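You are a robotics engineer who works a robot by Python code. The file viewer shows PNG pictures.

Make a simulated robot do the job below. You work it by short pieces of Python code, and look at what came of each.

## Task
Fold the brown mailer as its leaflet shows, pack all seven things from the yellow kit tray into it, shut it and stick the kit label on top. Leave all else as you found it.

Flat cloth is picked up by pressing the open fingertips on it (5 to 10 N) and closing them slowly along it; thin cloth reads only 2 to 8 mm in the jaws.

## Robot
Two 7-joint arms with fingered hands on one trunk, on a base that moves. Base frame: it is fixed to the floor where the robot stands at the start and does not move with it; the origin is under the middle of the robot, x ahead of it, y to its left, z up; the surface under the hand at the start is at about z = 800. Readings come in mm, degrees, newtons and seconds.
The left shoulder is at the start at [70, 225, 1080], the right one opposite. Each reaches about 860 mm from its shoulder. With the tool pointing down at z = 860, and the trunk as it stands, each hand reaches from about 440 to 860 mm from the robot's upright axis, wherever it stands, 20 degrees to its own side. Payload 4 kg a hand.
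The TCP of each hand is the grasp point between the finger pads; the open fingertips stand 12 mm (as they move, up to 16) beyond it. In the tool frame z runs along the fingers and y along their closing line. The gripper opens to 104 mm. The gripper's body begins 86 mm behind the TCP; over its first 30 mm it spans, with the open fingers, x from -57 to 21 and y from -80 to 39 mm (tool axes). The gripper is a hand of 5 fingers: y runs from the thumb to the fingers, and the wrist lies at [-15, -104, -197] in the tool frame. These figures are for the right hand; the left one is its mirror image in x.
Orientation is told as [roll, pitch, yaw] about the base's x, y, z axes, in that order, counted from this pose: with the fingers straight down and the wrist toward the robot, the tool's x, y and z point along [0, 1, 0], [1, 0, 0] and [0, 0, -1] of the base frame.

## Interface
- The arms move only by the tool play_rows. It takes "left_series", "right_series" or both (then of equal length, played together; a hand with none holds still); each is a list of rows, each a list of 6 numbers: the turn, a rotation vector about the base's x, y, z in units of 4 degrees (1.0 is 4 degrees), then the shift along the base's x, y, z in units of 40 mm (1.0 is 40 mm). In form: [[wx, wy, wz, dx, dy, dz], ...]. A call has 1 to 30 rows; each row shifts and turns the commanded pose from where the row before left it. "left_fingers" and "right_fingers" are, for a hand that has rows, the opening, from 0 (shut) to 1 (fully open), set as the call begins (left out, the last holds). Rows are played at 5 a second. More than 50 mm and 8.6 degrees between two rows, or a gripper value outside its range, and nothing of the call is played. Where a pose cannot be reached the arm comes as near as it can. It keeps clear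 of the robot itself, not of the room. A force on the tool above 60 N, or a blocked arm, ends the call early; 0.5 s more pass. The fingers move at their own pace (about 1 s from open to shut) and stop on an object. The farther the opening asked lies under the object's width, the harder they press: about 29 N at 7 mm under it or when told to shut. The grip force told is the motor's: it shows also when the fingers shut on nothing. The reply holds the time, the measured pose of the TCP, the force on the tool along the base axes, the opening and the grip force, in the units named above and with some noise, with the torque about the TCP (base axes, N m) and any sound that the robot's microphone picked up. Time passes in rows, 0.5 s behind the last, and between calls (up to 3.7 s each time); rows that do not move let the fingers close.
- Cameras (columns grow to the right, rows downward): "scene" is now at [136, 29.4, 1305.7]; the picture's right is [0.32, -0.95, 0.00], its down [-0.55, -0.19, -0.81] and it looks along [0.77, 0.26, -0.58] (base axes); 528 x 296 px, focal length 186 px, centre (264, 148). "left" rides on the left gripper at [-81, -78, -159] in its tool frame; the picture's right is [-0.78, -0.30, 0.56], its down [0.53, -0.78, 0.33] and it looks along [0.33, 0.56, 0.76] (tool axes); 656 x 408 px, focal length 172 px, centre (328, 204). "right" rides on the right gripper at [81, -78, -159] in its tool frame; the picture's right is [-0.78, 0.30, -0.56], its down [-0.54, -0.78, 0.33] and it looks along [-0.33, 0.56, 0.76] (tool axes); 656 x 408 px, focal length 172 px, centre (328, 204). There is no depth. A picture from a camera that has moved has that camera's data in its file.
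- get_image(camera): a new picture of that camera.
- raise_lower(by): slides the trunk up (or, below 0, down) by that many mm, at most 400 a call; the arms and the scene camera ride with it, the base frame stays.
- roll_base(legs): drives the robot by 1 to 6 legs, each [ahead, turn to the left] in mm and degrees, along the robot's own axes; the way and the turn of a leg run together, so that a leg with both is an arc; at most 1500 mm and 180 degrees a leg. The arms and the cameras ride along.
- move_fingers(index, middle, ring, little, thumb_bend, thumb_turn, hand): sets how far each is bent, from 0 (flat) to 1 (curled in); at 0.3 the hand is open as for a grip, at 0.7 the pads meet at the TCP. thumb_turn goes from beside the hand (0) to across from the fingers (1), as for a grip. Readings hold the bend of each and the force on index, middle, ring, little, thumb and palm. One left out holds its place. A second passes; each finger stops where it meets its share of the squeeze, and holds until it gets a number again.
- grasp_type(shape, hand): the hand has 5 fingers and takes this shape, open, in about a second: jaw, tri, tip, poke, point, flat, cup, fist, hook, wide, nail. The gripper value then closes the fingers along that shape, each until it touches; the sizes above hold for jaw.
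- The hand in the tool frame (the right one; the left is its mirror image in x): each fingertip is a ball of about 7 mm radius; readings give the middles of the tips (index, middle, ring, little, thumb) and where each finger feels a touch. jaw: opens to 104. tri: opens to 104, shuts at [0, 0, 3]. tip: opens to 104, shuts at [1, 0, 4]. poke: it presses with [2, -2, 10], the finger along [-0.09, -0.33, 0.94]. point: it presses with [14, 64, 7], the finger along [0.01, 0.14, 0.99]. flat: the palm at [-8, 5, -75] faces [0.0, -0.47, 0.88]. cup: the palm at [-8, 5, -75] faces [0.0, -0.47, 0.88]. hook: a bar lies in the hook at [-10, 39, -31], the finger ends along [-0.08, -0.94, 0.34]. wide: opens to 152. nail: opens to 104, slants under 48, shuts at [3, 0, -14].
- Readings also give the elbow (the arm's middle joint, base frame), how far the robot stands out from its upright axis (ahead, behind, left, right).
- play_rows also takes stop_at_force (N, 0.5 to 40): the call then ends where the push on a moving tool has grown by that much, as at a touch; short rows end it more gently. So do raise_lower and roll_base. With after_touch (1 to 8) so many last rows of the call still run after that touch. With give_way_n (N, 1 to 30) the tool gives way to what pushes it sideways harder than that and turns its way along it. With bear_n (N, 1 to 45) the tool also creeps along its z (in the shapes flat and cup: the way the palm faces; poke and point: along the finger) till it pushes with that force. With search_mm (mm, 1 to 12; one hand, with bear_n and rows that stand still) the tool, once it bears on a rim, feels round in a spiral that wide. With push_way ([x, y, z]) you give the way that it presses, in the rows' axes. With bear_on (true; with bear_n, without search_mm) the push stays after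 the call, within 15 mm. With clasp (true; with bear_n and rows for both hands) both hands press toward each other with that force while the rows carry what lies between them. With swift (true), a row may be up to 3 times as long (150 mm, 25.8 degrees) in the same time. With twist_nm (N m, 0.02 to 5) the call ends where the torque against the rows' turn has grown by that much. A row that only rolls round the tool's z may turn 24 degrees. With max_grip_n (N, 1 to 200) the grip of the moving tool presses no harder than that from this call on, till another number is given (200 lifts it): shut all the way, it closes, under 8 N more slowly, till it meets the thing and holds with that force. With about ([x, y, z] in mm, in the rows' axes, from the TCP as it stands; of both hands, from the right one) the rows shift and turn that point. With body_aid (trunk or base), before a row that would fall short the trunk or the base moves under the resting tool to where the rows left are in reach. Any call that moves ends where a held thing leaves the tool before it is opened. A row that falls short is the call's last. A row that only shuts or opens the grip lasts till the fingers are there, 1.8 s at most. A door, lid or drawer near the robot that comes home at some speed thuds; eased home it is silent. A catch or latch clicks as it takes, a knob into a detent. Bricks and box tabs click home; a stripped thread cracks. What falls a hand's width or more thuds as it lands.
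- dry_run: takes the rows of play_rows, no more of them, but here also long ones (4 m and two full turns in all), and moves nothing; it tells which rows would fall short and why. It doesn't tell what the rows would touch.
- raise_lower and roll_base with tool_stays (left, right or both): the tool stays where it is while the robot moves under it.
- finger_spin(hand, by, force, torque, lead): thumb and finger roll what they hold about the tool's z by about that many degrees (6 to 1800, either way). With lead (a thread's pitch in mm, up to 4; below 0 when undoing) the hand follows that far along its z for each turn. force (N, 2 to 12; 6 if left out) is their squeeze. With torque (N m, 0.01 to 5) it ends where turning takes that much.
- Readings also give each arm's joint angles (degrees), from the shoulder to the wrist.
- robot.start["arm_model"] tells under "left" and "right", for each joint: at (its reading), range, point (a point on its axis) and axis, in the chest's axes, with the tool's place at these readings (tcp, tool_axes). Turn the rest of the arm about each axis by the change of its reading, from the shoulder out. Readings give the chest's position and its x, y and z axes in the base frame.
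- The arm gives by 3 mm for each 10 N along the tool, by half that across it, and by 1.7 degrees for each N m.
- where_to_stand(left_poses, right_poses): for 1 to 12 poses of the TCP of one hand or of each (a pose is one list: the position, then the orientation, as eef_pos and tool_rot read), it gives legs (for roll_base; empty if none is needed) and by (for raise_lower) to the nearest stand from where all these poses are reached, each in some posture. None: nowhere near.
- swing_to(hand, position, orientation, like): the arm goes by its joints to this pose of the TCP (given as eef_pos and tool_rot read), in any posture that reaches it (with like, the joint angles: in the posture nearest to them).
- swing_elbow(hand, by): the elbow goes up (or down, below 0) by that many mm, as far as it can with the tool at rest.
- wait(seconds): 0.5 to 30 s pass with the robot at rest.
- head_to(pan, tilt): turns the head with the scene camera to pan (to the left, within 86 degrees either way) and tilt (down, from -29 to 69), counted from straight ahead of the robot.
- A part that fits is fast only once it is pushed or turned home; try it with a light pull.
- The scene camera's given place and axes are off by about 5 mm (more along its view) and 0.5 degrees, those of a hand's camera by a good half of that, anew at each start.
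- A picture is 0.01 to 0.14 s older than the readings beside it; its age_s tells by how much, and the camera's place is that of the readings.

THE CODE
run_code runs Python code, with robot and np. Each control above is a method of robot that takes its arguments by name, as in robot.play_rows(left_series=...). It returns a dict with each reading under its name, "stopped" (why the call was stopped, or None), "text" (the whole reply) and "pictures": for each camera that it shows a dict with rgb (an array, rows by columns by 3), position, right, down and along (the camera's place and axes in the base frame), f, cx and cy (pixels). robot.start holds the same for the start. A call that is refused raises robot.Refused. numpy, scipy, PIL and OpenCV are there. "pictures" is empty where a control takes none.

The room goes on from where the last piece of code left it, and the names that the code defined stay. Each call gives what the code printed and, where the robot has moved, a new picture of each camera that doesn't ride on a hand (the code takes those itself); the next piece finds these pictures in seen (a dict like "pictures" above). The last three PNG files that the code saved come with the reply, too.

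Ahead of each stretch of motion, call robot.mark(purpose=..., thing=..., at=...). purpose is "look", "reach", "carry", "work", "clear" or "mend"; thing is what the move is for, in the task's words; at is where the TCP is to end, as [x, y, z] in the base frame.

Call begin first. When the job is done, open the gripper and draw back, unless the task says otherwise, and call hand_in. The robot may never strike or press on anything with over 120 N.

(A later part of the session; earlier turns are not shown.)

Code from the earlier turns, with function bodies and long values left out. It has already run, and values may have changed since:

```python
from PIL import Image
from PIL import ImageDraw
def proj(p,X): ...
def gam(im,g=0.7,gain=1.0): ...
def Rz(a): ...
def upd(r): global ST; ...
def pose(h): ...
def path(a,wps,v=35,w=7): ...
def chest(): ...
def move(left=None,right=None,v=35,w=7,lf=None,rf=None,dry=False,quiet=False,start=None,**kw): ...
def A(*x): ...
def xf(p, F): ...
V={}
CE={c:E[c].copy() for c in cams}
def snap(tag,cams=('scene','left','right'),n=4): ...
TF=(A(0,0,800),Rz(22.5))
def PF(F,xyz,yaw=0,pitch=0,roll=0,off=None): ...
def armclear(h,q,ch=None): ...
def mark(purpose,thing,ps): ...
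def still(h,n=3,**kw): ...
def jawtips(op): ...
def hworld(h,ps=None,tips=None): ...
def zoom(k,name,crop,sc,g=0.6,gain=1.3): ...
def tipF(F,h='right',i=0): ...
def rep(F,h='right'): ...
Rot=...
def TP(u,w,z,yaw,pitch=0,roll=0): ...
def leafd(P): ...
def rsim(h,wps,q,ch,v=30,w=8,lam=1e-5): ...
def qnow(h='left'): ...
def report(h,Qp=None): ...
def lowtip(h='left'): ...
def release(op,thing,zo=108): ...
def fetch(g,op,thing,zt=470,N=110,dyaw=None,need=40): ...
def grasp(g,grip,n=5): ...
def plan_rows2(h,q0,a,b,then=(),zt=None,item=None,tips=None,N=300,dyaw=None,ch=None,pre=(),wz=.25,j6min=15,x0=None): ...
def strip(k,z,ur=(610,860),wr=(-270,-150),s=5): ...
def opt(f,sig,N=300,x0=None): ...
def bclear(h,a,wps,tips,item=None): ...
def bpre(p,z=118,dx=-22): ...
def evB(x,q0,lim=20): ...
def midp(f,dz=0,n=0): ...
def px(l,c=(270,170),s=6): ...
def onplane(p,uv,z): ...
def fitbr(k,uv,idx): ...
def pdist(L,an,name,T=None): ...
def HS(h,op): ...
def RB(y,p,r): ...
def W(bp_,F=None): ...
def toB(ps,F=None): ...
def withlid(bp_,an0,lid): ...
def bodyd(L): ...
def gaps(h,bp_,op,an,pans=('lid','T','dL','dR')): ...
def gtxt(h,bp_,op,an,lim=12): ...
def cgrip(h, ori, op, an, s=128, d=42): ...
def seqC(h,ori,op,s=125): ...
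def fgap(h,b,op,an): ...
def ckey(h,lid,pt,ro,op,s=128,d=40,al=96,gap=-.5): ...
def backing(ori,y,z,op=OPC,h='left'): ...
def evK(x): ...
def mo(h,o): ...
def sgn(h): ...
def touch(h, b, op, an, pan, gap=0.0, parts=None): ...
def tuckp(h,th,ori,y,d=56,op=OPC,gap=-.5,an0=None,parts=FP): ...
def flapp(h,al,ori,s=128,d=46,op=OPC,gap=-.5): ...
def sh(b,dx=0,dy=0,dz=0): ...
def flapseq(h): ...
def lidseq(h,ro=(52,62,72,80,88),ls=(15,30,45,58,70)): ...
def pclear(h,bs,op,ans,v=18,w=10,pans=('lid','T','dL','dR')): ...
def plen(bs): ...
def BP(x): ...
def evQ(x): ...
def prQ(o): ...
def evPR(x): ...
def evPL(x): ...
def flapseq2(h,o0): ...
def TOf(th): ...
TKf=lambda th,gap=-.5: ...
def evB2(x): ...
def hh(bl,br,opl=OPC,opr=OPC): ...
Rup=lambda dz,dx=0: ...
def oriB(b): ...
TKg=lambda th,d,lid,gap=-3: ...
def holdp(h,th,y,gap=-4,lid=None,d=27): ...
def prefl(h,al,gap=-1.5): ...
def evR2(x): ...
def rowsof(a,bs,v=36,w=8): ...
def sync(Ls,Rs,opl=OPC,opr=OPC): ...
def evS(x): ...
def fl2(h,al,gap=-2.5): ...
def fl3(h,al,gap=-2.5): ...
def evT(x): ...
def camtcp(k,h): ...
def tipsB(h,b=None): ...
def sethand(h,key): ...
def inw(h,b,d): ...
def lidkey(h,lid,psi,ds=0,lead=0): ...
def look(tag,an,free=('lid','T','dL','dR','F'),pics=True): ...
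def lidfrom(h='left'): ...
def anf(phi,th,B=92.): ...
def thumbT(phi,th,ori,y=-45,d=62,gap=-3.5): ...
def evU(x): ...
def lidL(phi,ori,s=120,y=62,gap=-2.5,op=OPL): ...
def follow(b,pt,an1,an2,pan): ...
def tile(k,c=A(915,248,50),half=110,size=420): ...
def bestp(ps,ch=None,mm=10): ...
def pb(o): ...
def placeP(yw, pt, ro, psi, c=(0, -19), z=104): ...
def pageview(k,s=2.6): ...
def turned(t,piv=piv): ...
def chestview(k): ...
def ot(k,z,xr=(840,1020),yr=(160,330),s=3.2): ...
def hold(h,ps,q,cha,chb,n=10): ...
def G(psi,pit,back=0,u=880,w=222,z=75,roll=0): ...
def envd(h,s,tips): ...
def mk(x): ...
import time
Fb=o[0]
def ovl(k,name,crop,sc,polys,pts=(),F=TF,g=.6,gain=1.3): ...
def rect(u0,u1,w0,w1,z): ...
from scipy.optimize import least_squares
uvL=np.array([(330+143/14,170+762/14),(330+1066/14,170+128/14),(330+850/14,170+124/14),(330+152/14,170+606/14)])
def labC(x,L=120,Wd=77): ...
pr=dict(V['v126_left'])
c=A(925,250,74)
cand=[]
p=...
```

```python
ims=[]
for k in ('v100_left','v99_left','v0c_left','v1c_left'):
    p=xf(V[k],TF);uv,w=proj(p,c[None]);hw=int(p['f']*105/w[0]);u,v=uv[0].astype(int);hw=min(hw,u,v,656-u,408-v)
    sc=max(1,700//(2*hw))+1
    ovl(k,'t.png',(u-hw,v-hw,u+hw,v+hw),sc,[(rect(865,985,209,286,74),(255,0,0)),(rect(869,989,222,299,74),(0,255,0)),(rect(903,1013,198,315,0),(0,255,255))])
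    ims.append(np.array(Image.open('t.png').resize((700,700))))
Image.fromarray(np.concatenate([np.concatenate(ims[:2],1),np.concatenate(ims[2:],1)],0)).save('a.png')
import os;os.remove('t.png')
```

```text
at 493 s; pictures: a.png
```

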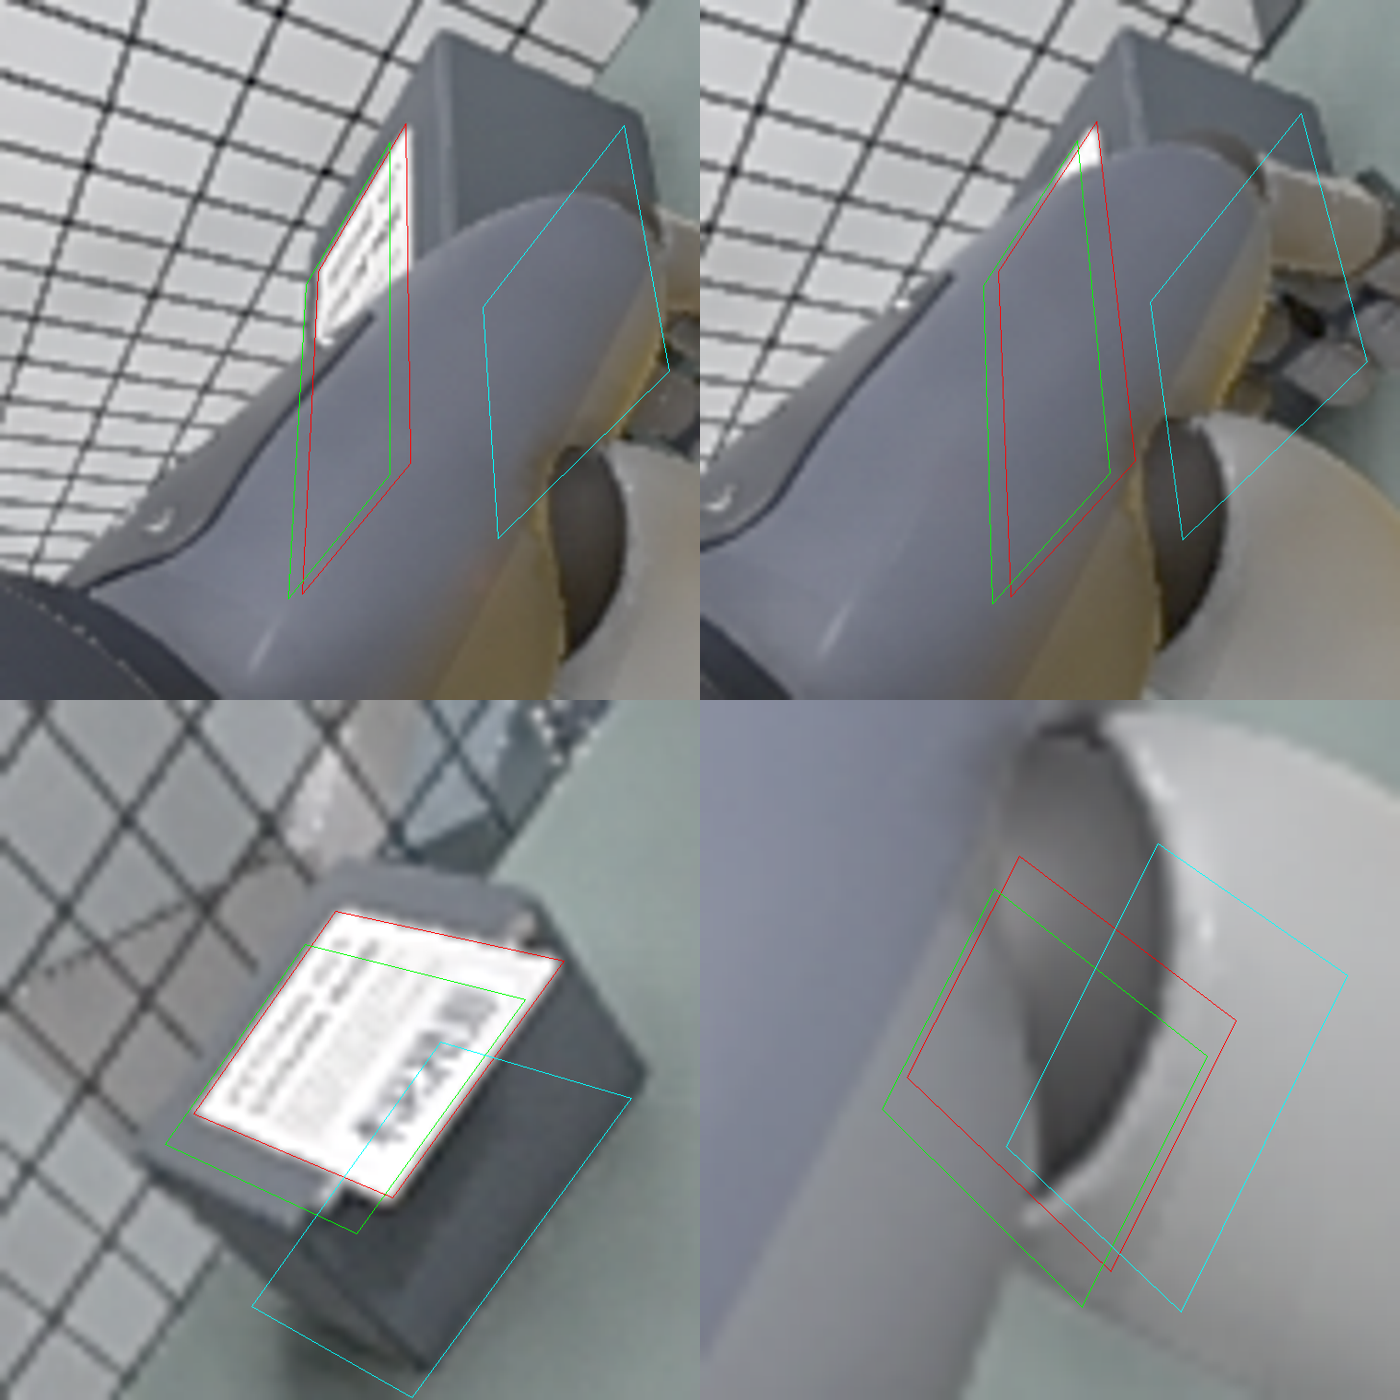

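```python
G0=G(80,-56,u=881,w=226,z=77);Gm=G(80,-55,back=42,u=881,w=226,z=77)
o_=rsim('left',[pose('left'),Gm,G0],qnow('left'),chest());print(np.round(o_[:3]),[q.round().astype(int) for q in o_[3]])
mark('reach','kit label',G0)
move(left=[Gm,G0],v=9,w=2,stop_at_force=3)
report('left',o_[3][-1]);rep(TF,'left')
snap('v127',('left',))
ovl('v127_left','a.png',(300,160,450,275),10,[(rect(868,984,210,286,76),(255,0,0))],[(tipF(TF,'left',i),7,(0,255,0)) for i in (0,1,2,4)])
zoom('v127_left','b.png',(290,170,400,270),10)
```

```text
[16. 96. 90.] [array([  56,   61, -122,   55,   38,  -97,  149]), array([  52,   61, -122,   48,   39,  -90,  148])]
t 496.7 stopped: None
left pos [729.4, 545.5, 876.9] rot [0.1, -56.0, 102.6] F [0.4, 0.8, 0.2] T [-0.01, 0.0, -0.01] open 29.4 grip 0.1 ff [0.0, 0.0, 0.0, 0.1, 0.1, 0.0] elb [596.5, 261.2, 1158.6]
  >> left joints allow a turn about the tool's z of: [120.0, -30.0]
  q [  52   61 -120   47   38  -91  147] elb [651  13 359] leaf 95 pred [  52   61 -122   48   39  -90  148] tcp [882.6 224.8  76.9] [ 80.1 -56.    0.1]
   tips [[891.1, 239.3, 92.8], [874.6, 242.4, 93.8], [857.1, 241.4, 96.3], [880.3, 214.1, 56.1]] ff [0.0, 0.0, 0.0, 0.1, 0.1, 0.0] F [0.7 0.6 0.2] op 29.4 grip 0.1 []
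at 497 s; pictures: scene, a.png, b.png
```

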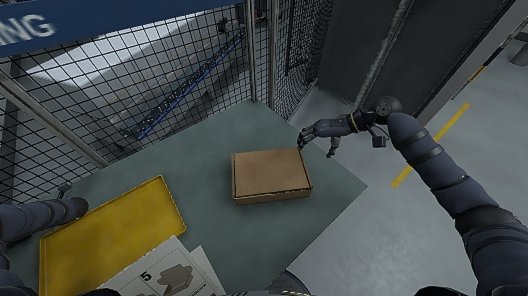

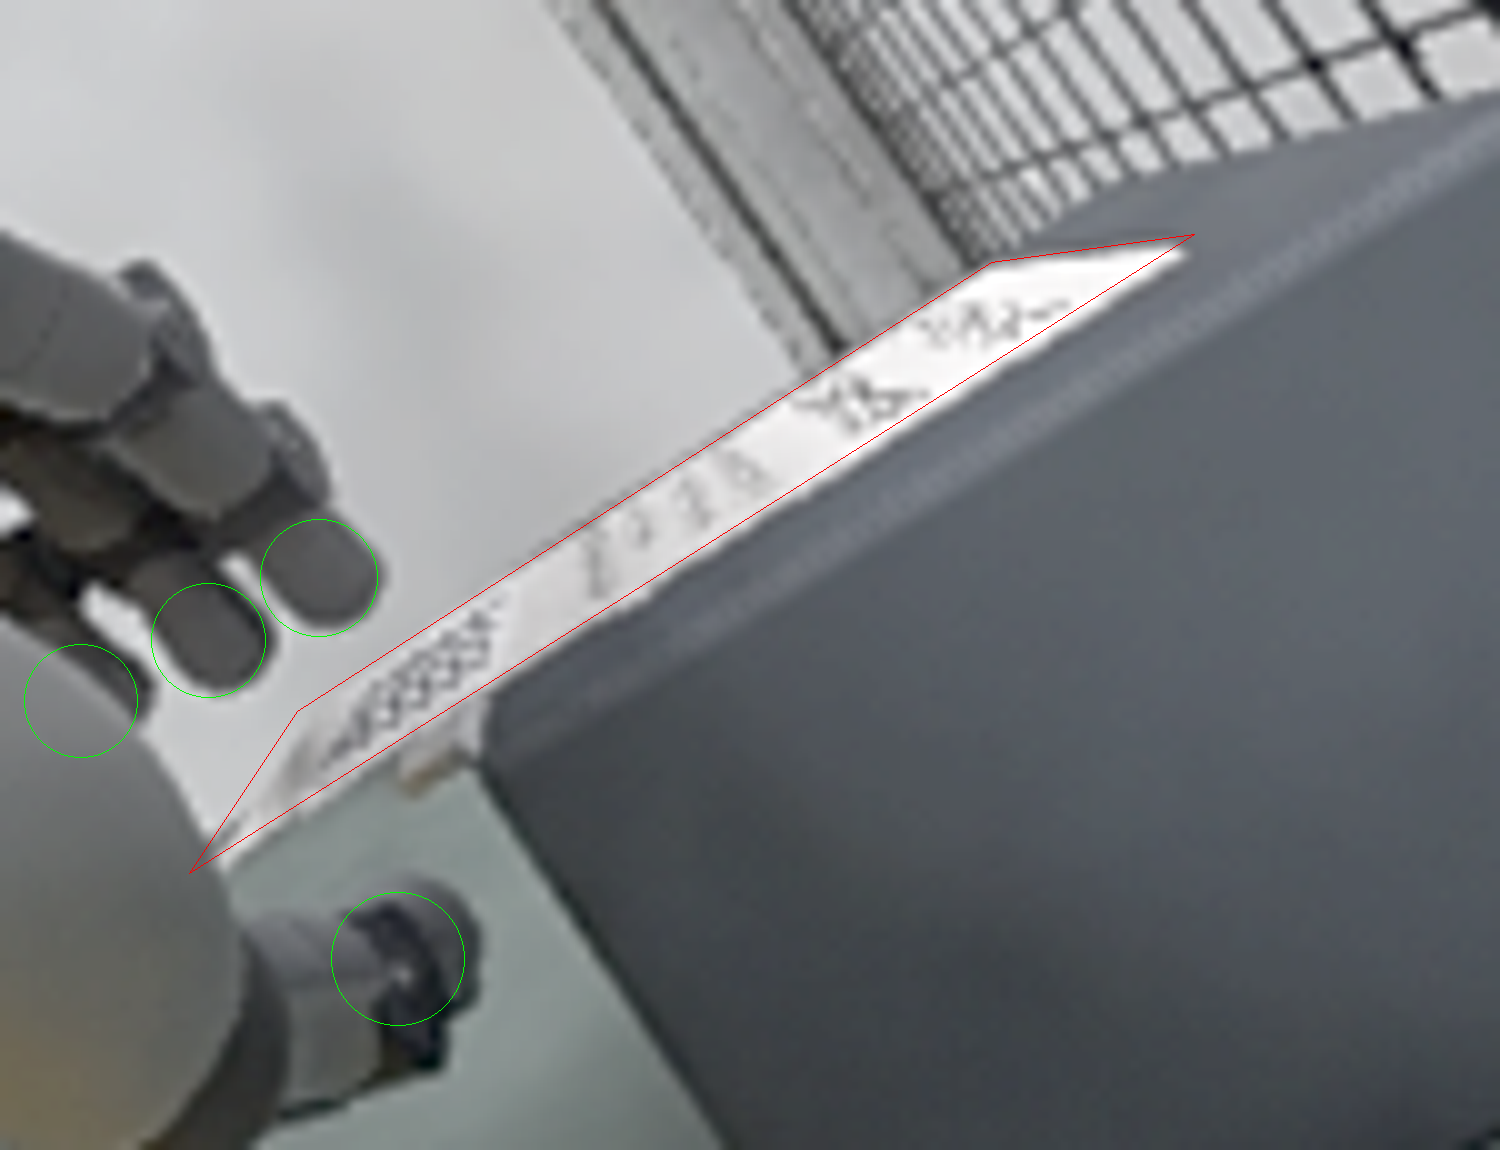

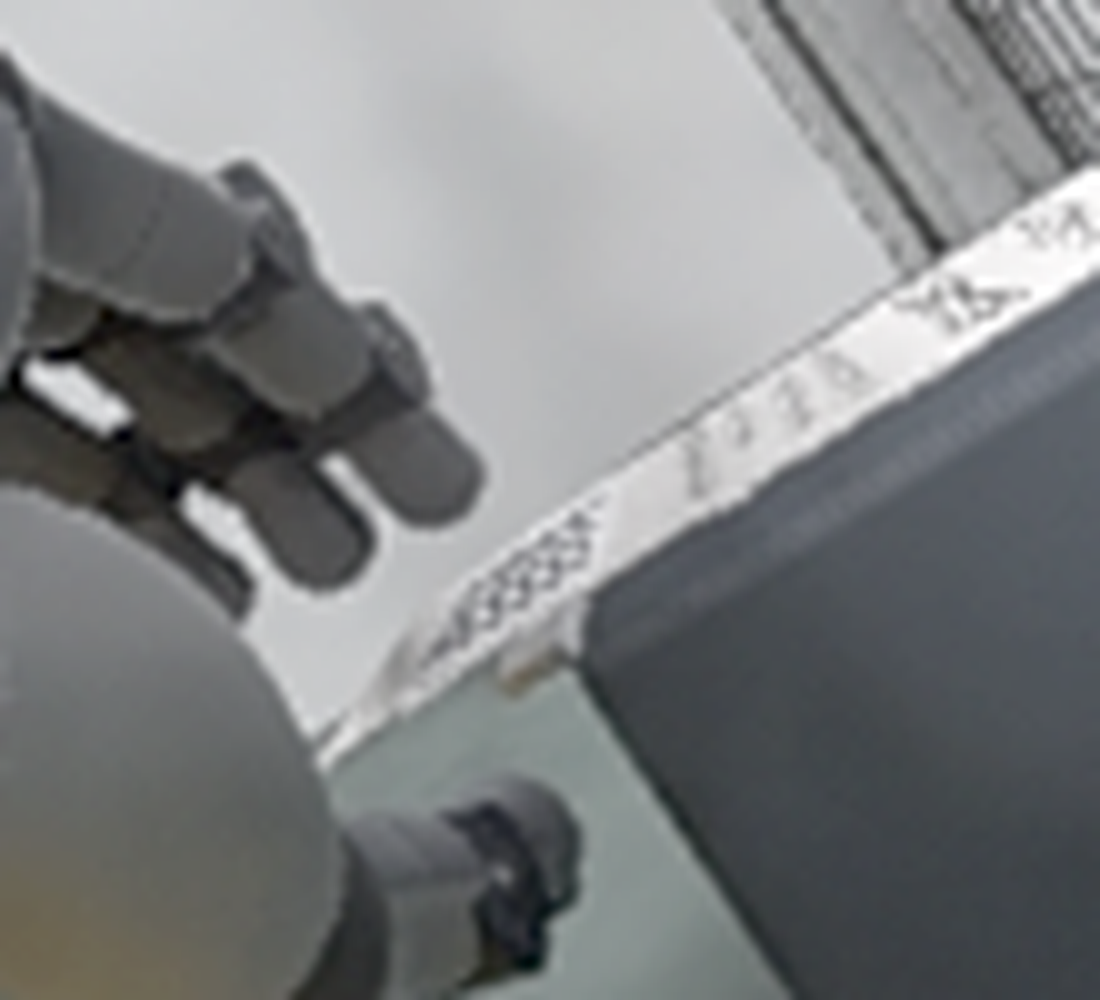

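```python
def tri(obs):
    Am=np.zeros((3,3));b=np.zeros(3)
    for k,(u,v) in obs:
        p=xf(V[k],TF);d=p['along']+p['right']*(u-p['cx'])/p['f']+p['down']*(v-p['cy'])/p['f'];d/=np.linalg.norm(d);M=np.eye(3)-np.outer(d,d);Am+=M;b+=M@p['position']
    return np.linalg.solve(Am,b)
print('far right',tri([('v126_left',uvL[1]),('v127_left',(419.0,185.2))]))
print('far left',tri([('v126_left',uvL[2]),('v127_left',(399.0,186.5))]))
p=xf(V['v127_left'],TF)
def onw(p,uv,w):
    d=p['along']+p['right']*(uv[0]-p['cx'])/p['f']+p['down']*(uv[1]-p['cy'])/p['f'];return p['position']+d*(w-p['position'][1])/d[1]
for w in (197,200,203): print('bar',onw(p,(339.7,237.6),w).round(1),onw(p,(341.5,239.8),w).round(1),onw(xf(V['v126_left'],TF),(330+330/14,170+648/14),w).round(1))
print('edge',onw(p,(322.6,246.8),210).round(1),onw(p,(349,229.3),210).round(1))
```

```text
far right [1003.75  278.51   63.88]
far left [995.87 340.13  70.26]
bar [895.1 197.   75.3] [895.4 197.   72.6] [894.6 197.   78.3]
bar [894.5 200.   74.7] [894.7 200.   72.1] [894.4 200.   77.6]
bar [893.8 203.   74.2] [894.  203.   71.5] [894.2 203.   77. ]
edge [871.6 210.   74.4] [904.9 210.   75.1]
at 497 s; pictures: none, as the robot has not moved
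```

```python
mark('reach','kit label',pose('left'))
still('left',4,left_fingers=0,max_grip_n=12)
rep(TF,'left');print(ST['left_touch'],ST['left_fingertips'])
snap('v128',('left',))
zoom('v128_left','b.png',(290,160,440,275),9)
```

```text
t 499.1 stopped: None
left pos [727.3, 547.2, 878.9] rot [-0.2, -56.3, 103.0] F [-1.0, 1.7, 4.5] T [0.07, -0.01, 0.02] open 0.2 grip 12.0 ff [9.2, 3.4, 0.1, 0.0, 6.9, 0.1] elb [596.5, 261.2, 1158.6]
  >> left_mean force: [-0.06, 0.81, 2.28]
  >> left_touch: [[-6.9, 0.6, 5.2], [10.0, -0.5, 5.2], -, -, [0.0, -0.4, -0.2]]
  >> right_mean force: [-0.1, -0.13, 0.01]
  >> left joints allow a turn about the tool's z of: [120.0, -30.0]
   tips [[888.3, 233.8, 81.0], [871.6, 235.4, 80.4], [854.7, 232.3, 78.1], [881.4, 224.6, 73.8]] ff [9.2, 3.4, 0.1, 0.0, 6.9, 0.1] F [-0.3  2.   4.5] op 0.2 grip 12.0 []
[[-6.9, 0.6, 5.2], [10.0, -0.5, 5.2], None, None, [0.0, -0.4, -0.2]] [[-5.8, 6.0, 5.2], [11.0, 4.8, 4.5], [27.1, -0.3, 0.9], [43.1, 1.4, -11.9], [-0.5, -5.7, 0.7]]
at 499 s; pictures: scene, b.png
```

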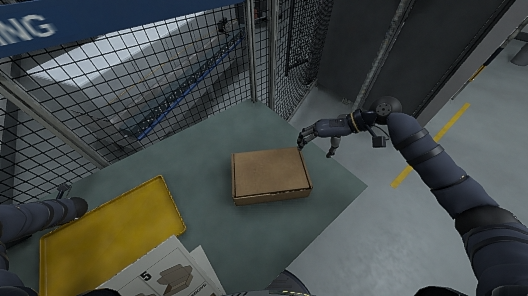

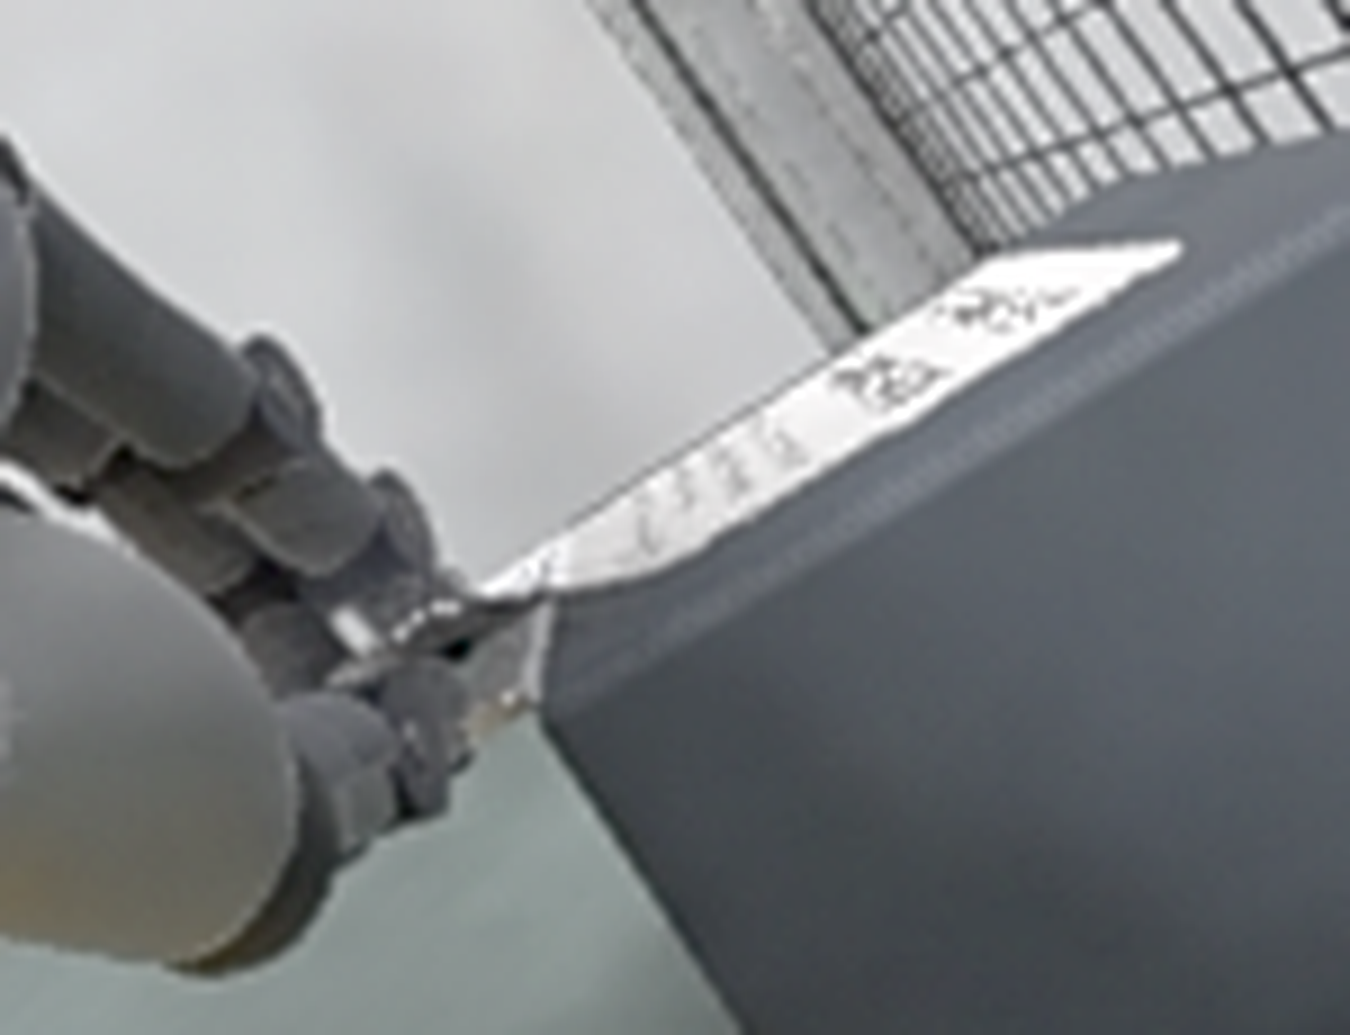

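```python
Gc=pose('left')
def dT(ps,du,dw,dz): return (ps[0]+TF[1]@A(du,dw,dz),ps[1])
Ga=dT(Gc,0,0,10);Gb=(dT(Gc,5,3,34)[0],G(80,-54)[1])
o_=rsim('left',[Gc,Ga,Gb],qnow('left'),chest());print(np.round(o_[:3]),[q.round().astype(int) for q in o_[3]])
mark('work','kit label',Gb)
move(left=[Ga,Gb],v=5,w=2,stop_at_force=10)
rep(TF,'left');print(ST['left_touch'],ST['left_fingertips'])
snap('v129',('left','right'))
zoom('v129_left','b.png',(280,140,460,300),8)
zoom('v129_right','c.png',(230,0,330,80),10)
```

```text
[ 22. 101.  92.] [array([  53,   63, -121,   50,   37,  -92,  147]), array([  59,   68, -121,   57,   34,  -93,  145])]
t 501.7 stopped: None
left pos [730.0, 550.4, 910.7] rot [-0.1, -53.8, 102.4] F [0.1, -0.2, -0.2] T [0.01, 0.0, 0.04] open 0.2 grip 11.4 ff [6.5, 3.0, 0.1, 0.0, 9.3, 0.1] elb [582.0, 288.6, 1193.6]
  >> left_touch: [[-5.2, -0.7, 2.7], [11.3, -1.2, 2.9], -, -, [0.1, -0.9, 2.2]]
  >> left joints allow a turn about the tool's z of: [120.0, -50.0]
   tips [[890.6, 233.9, 111.2], [875.7, 236.2, 111.9], [858.5, 234.5, 109.9], [884.6, 227.5, 104.9]] ff [6.5, 3.0, 0.1, 0.0, 9.3, 0.1] F [ 0.  -0.2 -0.2] op 0.2 grip 11.4 []
[[-5.2, -0.7, 2.7], [11.3, -1.2, 2.9], None, None, [0.1, -0.9, 2.2]] [[-4.6, 3.7, 4.3], [10.5, 4.1, 3.6], [27.1, -0.3, 0.9], [43.1, 1.4, -11.9], [0.2, -5.7, 2.1]]
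at 502 s; pictures: scene, b.png, c.png
```

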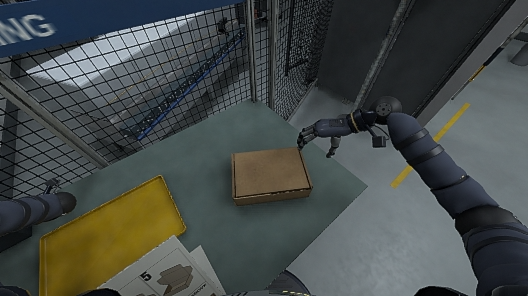

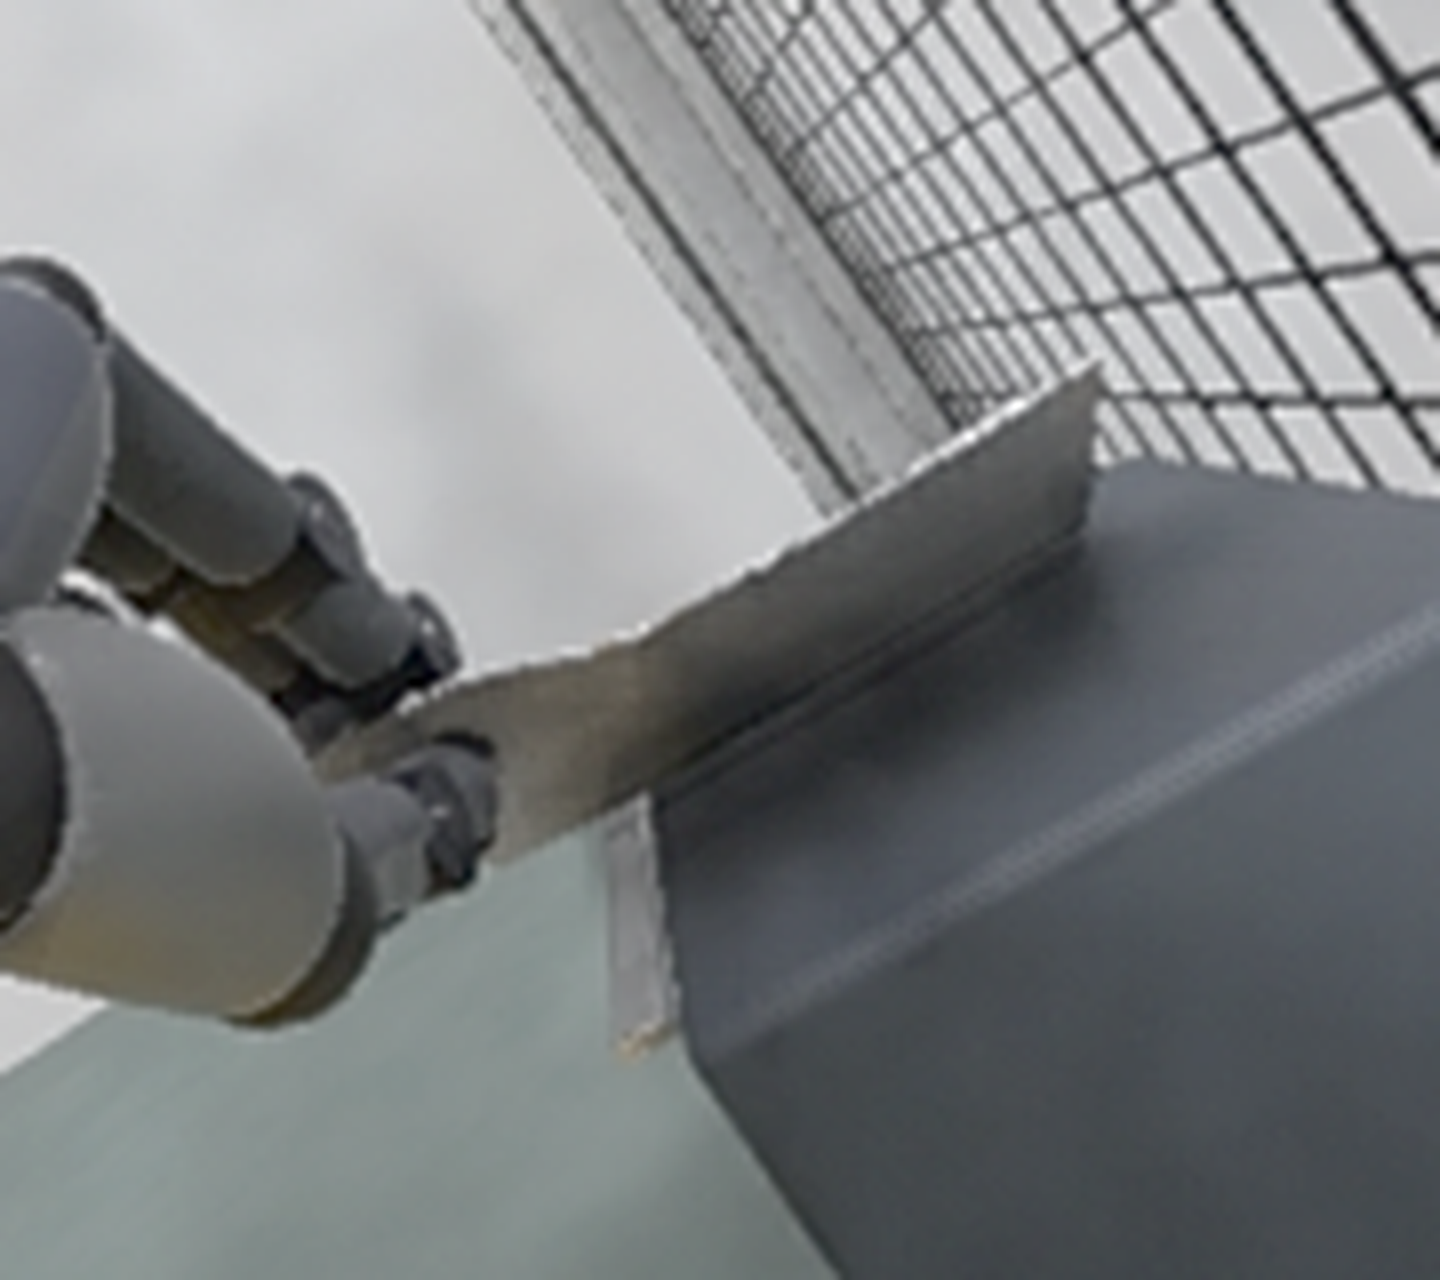

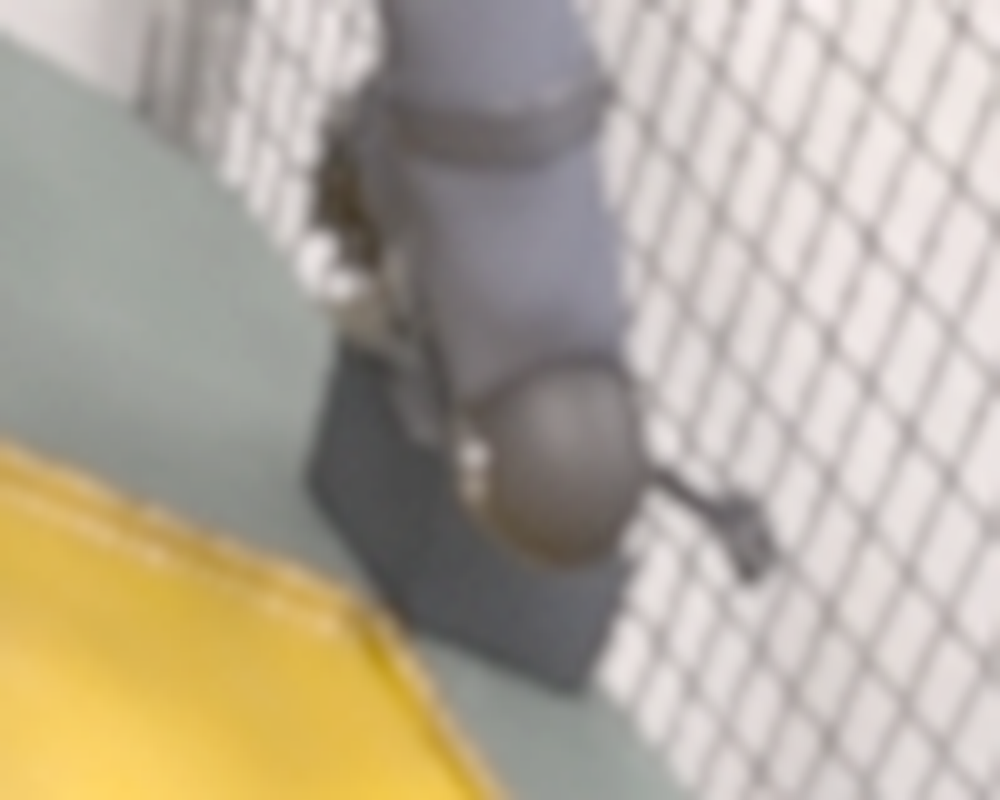

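```python
Gs=pose('left');pT=xf(V['v129_left'],Gs)
uvs=np.array([(417.9,185.0),(416,205.6),(342.1,248.3)])
def plate(x,L=116,Wd=76):
    # x: rotvec(deg), pinch coords on label (a along, b across)
    R=Rot.from_rotvec(np.radians(x[:3])).as_matrix()
    return np.array([A(0,-1,2.5)+R@A(-(a-x[3]),0,b-x[4]) for a,b in ((L,0),(L,Wd),(0,Wd),(0,0))])
s=least_squares(lambda x:np.r_[(proj(pT,plate(x)[:3])[0]-uvs).ravel(),(x[3]-14)*.3,(x[4]-17)*.3],[0,8,0,14,17]);print(s.x.round(1),s.fun.round(1))
LAB=plate(s.x);print(LAB.round(1));print(np.round((Gs[0]+LAB@Gs[1].T-TF[0])@TF[1],1))
LP=np.r_[LAB,(LAB+np.roll(LAB,1,0))/2]
nR,CR,rR=hworld('right',pose('right'),jawtips(.8));CR=np.array(CR);rR=np.array(rR)
t0=jawtips(0)
def envl(s):
    P=s[0]+LP@s[1].T;C=(P-TF[0])@TF[1]
    d1=(C[:,2]-18).min();d2=(1051-C[:,0]).min()
    lo=A(890,190,0);hi=A(1015,310,75);d3=np.linalg.norm(np.maximum(np.maximum(lo-C,C-hi),0),axis=1).min()
    Cb=(P-Fb[0])@Fb[1];lo=A(-92,-130,0);hi=A(92,130,87);d4=np.linalg.norm(np.maximum(np.maximum(lo-Cb,Cb-hi),0),axis=1).min()
    d5=leafd(P).min();d6=(np.linalg.norm(P[:,None]-CR[None],axis=2)-rR).min()
    return d1,d2,d3,d4,d5,d6
Pl=PF(Fb,(46,12,160),-100,-50);Pd=PF(Fb,(46,7,105),-100,-53)
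print(np.round(envl(Pl)),np.round(envl(Pd)),np.round((Pl[0]+LAB@Pl[1].T-Fb[0])@Fb[1]))
```

```text
[-7.1  6.4 -0.7 13.6 12.9] [-0.4 -0.9  0.3  1.2 -0.6 -1.5 -0.1 -1.2]
[[-103.1   -0.7    1. ]
 [ -94.7    8.7   76. ]
 [  20.6    6.5   63.2]
 [  12.1   -2.8  -11.7]]
[[986.7 211.3 109.7]
 [990.1 277.8  72.9]
 [874.5 286.8  78.6]
 [871.1 220.3 115.3]]
[100. 424. 800.  31. 289.  89.] [ 48. 427. 801.   0. 302. 129.] [[-56.  30. 159.]
 [-58. -34. 118.]
 [ 57. -43. 124.]
 [ 60.  21. 165.]]
at 502 s; pictures: none, as the robot has not moved
```

```python
ch1=chest();qs=qnow('left')
Pl=PF(Fb,(46,14,165),-97,-48);Pd=PF(Fb,(46,7,105),-97,-53)
Gu=TP(872,205,150,76,-47)
o_=rsim('left',[Gs,Gu],qs.copy(),ch1);print(np.round(o_[:3]),o_[3][-1].round(),np.round(envl(Gu)))
def mk3(x):
    return [TP(860+x[0],20+x[1],165+x[2],38+x[3],-30+x[4],x[5]),TP(800+x[6],-250+x[7],170+x[8],-20+x[9],-18+x[10],x[11]),TP(700+x[12],-480+x[13],180+x[14],-80+x[15],-28+x[16],x[17])]
sig3=np.tile(A(45,55,25,14,12,12),3)
def ev3(x):
    vs=mk3(x);M,C,J6,Q=rsim('left',[Gu]+vs+[Pl,Pd],o_[3][-1].copy(),ch1)
    ss=path(Gu,vs+[Pl],v=80,w=22)
    e=np.array([np.r_[envd('left',s,t0),envl(s)] for s in ss]).min(0)
    qe=Q[-1];ce=armclear('left',qe,ch1)[0]
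    sc=min(M,22)*2.5+min(C,80)+2*min(e.min(),30)-1.0*np.sum((x/sig3)**2)-(200 if qe[5]<0 else 0)
    return sc,x,M,C,J6,e,Q
t=time.time();b3=opt(ev3,sig3,N=450);print(time.time()-t);print(np.round(b3[1]),np.round(b3[2:5]),b3[5].round());print(np.round(b3[6]).astype(int))
```

```text
[ 18. 129.  96.] [  69.   81. -118.   79.   26.  -97.  141.] [ 87.  72.  30. 688. 395. 919.]
84.97764110565186
[ 29.  67.  14.   1.  11. -15.  16.  57. -13.  -5.   6.   4. -22. -12.  13.  -6.   1.  -2.] [21. 83.  2.] [125. 133.  63.  63.  60.  62.  30.  34. 252.  87.]
[[  77  109 -110  107   13  -51  124]
 [  72   91 -102  122   17  -47   81]
 [  82   59 -109  112   22   -7   59]
 [  73   32 -109   69   15   53   54]
 [  63   24 -106   53   17   63   48]]
at 502 s; pictures: none, as the robot has not moved
```

```python
vs=mk3(b3[1])
Gu0=(dT(Gs,-2,-3,18)[0],TP(0,0,0,79,-51)[1])
r=move(left=[Gu0,Gu]+vs[:2],v=42,w=8,dry=True)
if 'every row is in reach' in (r if isinstance(r,str) else str(r)) or True:
    mark('carry','kit label',Pd)
    move(left=[(Gu0[0],Gu0[1],2),(Gu[0],Gu[1],2)]+vs[:2],v=42,w=8)
report('left',b3[6][1]);rep(TF,'left');print(ST['left_touch'])
snap('v130')
zoom('v130_left','b.png',(280,140,460,300),6)
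zoom('v130_scene','a.png',(100,90,340,250),5)
zoom('v130_right','c.png',(220,0,420,200),5)
```

```text
17 every row is in reach
left fingertips at the last pose, as now bent (base frame): [[834.0, 129.0, 954.0], [834.0, 145.0, 956.0], [830.0, 161.0, 959.0], [829.0, 176.0, 973.0], [824.0, 135.0, 955.0]]
t 506.1 stopped: None
left pos [830.1, 132.8, 957.1] rot [4.5, -11.5, -2.5] F [0.1, -0.3, -0.2] T [-0.02, -0.02, -0.01] open 0.2 grip 12.0 ff [6.2, 2.7, 0.0, 0.0, 9.2, 0.1] elb [495.4, 346.5, 1265.9]
  >> left_touch: [[-5.0, -0.8, 2.9], [10.8, -1.1, 3.6], -, -, [-0.7, -1.6, 2.8]]
  >> left joints allow a turn about the tool's z of: [20.0, -120.0]
  q [ 65  90 -94 122  18 -47  80] elb [590 131 466] leaf 148 pred [  72   91 -102  122   17  -47   81] tcp [ 817.7 -195.   157.1] [-25.  -11.5   4.5]
   tips [[819.2, -200.9, 153.2], [826.4, -187.2, 155.2], [828.7, -170.2, 158.2], [812.5, -192.0, 153.7]] ff [6.2, 2.7, 0.0, 0.0, 9.2, 0.1] F [-0.  -0.3 -0.2] op 0.2 grip 12.0 []
[[-5.0, -0.8, 2.9], [10.8, -1.1, 3.6], None, None, [-0.7, -1.6, 2.8]]
at 506 s; pictures: scene, b.png, a.png, c.png
```

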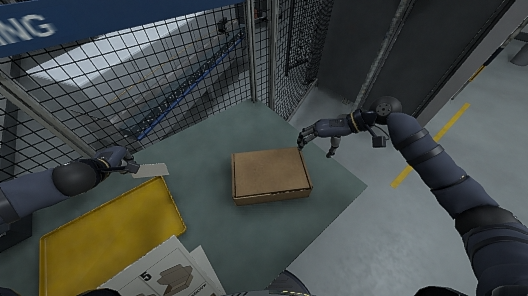

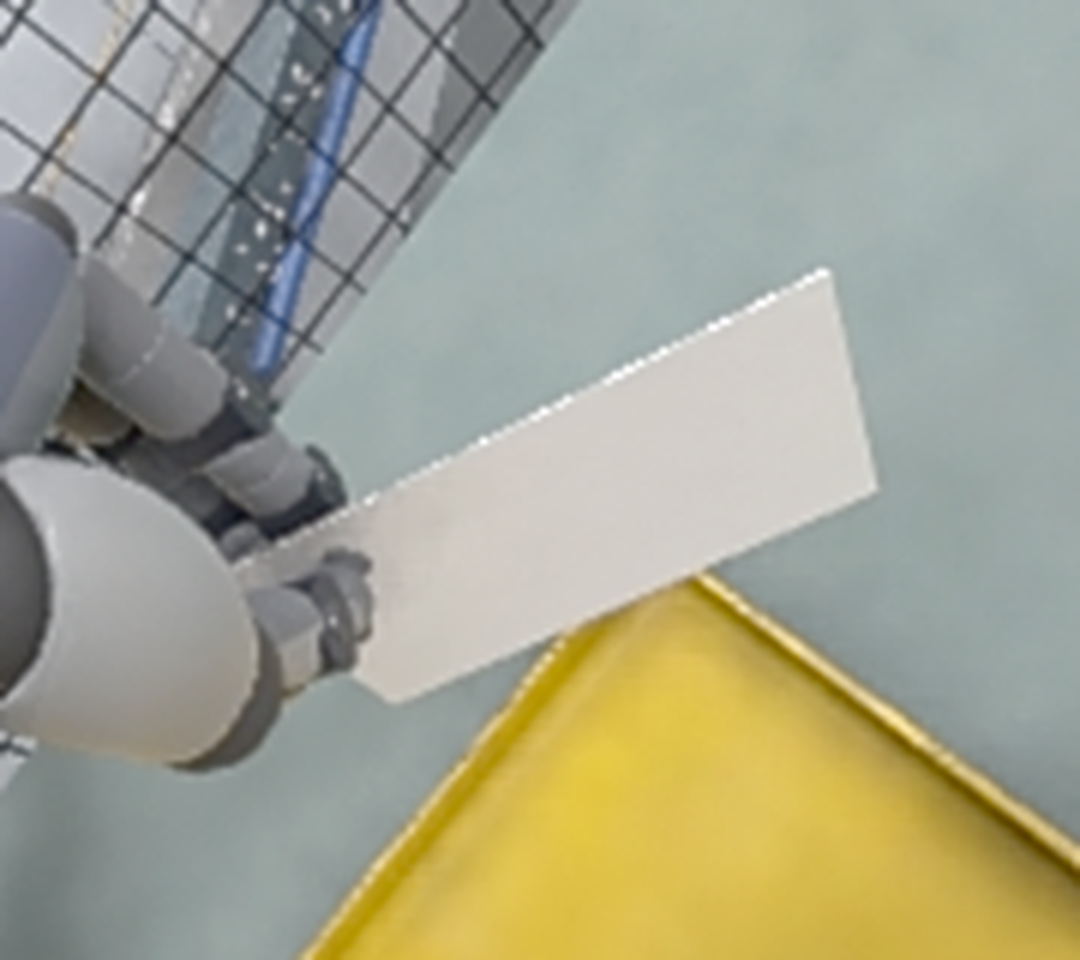

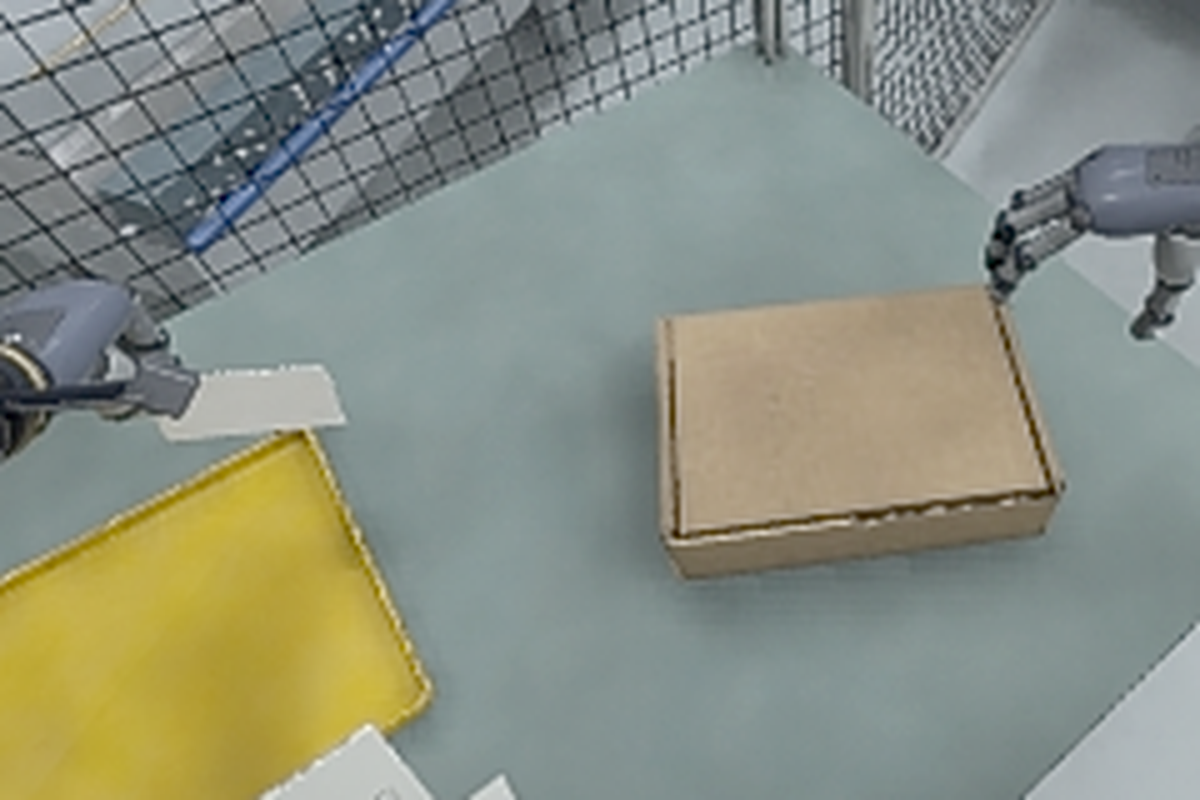

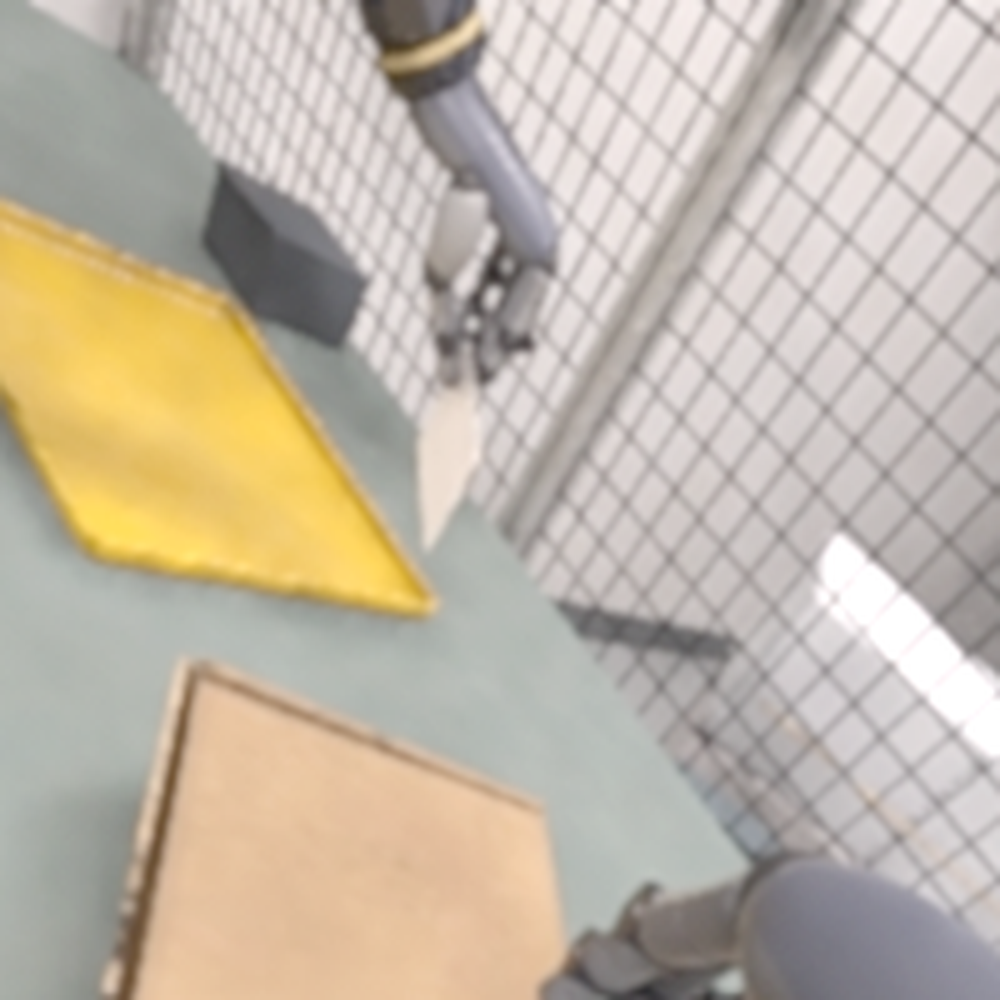

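```python
Gs=pose('left')
obs={'v130_left':[(418.2,184.5),(426.2,221.3),(345.3,257.7)],'v130_scene':[(165.2,163),(169.2,174.2),(133.4,178.4)],'v130_right':[(315.6,92.4),(305.6,110.6),(304,85.6)]}
def resid(x):
    P=plate(x,x[5],x[6]);o=[]
    for k,uv in obs.items():
        e=proj(xf(V[k],Gs),P[:3])[0]-np.array(uv)
        o+=list(e.ravel()*(1 if 'left' in k else .6))
    return np.r_[o,(x[3]-15)*.2,(x[4]-15)*.2,(x[5]-116)*.3,(x[6]-76)*.3]
s=least_squares(resid,[0,8,0,14,17,116,76]);print(s.x.round(1),s.fun.round(1))
LAB=plate(s.x,s.x[5],s.x[6]);print(LAB.round(1));LP=np.r_[LAB,(LAB+np.roll(LAB,1,0))/2]
for yw in (-93,-97,-100):
    Pd=PF(Fb,(46,7,125),yw,-54);print(yw,np.round((Pd[0]+LAB@Pd[1].T-Fb[0])@Fb[1]).tolist())
Pd=PF(Fb,(46,7,105),-97,-53)
o_=rsim('left',[Gs,vs[2],Pl,Pd],qnow('left'),chest());print(np.round(o_[:3]));print(np.round(o_[3]).astype(int))
print(np.array([np.r_[envd('left',s_,t0),envl(s_)] for s_ in path(Gs,[vs[2],Pl],v=40,w=8)]).min(0).round())
```

```text
[ 10.4   7.2   0.9  13.8  14.9 114.5  74.4] [-0.1 -0.1  0.2  0.2 -0.6  0.1  0.  -0.2  0.1 -0.   0.1 -0.5  0.5  0.  -0.1  0.2  0.1  1.5 -0.2 -0.  -0.5 -0.5]
[[-101.7   -1.1    0.4]
 [ -92.4  -14.4   73. ]
 [  21.2  -11.3   58.9]
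 [  11.8    2.   -13.7]]
-93 [[-56.0, 13.0, 124.0], [-49.0, -39.0, 70.0], [65.0, -35.0, 81.0], [58.0, 16.0, 135.0]]
-97 [[-55.0, 20.0, 124.0], [-52.0, -32.0, 70.0], [62.0, -36.0, 81.0], [59.0, 15.0, 135.0]]
-100 [[-54.0, 25.0, 124.0], [-54.0, -27.0, 70.0], [60.0, -37.0, 81.0], [59.0, 15.0, 135.0]]
[29. 91.  3.]
[[  80   59 -105  112   31   -8   49]
 [  77   30 -117   69   24   54   49]
 [  66   23 -115   53   25   65   44]]
[131. 202. 392.  63.  64. 235. 406.  18. 253. 108.]
at 506 s; pictures: none, as the robot has not moved
```

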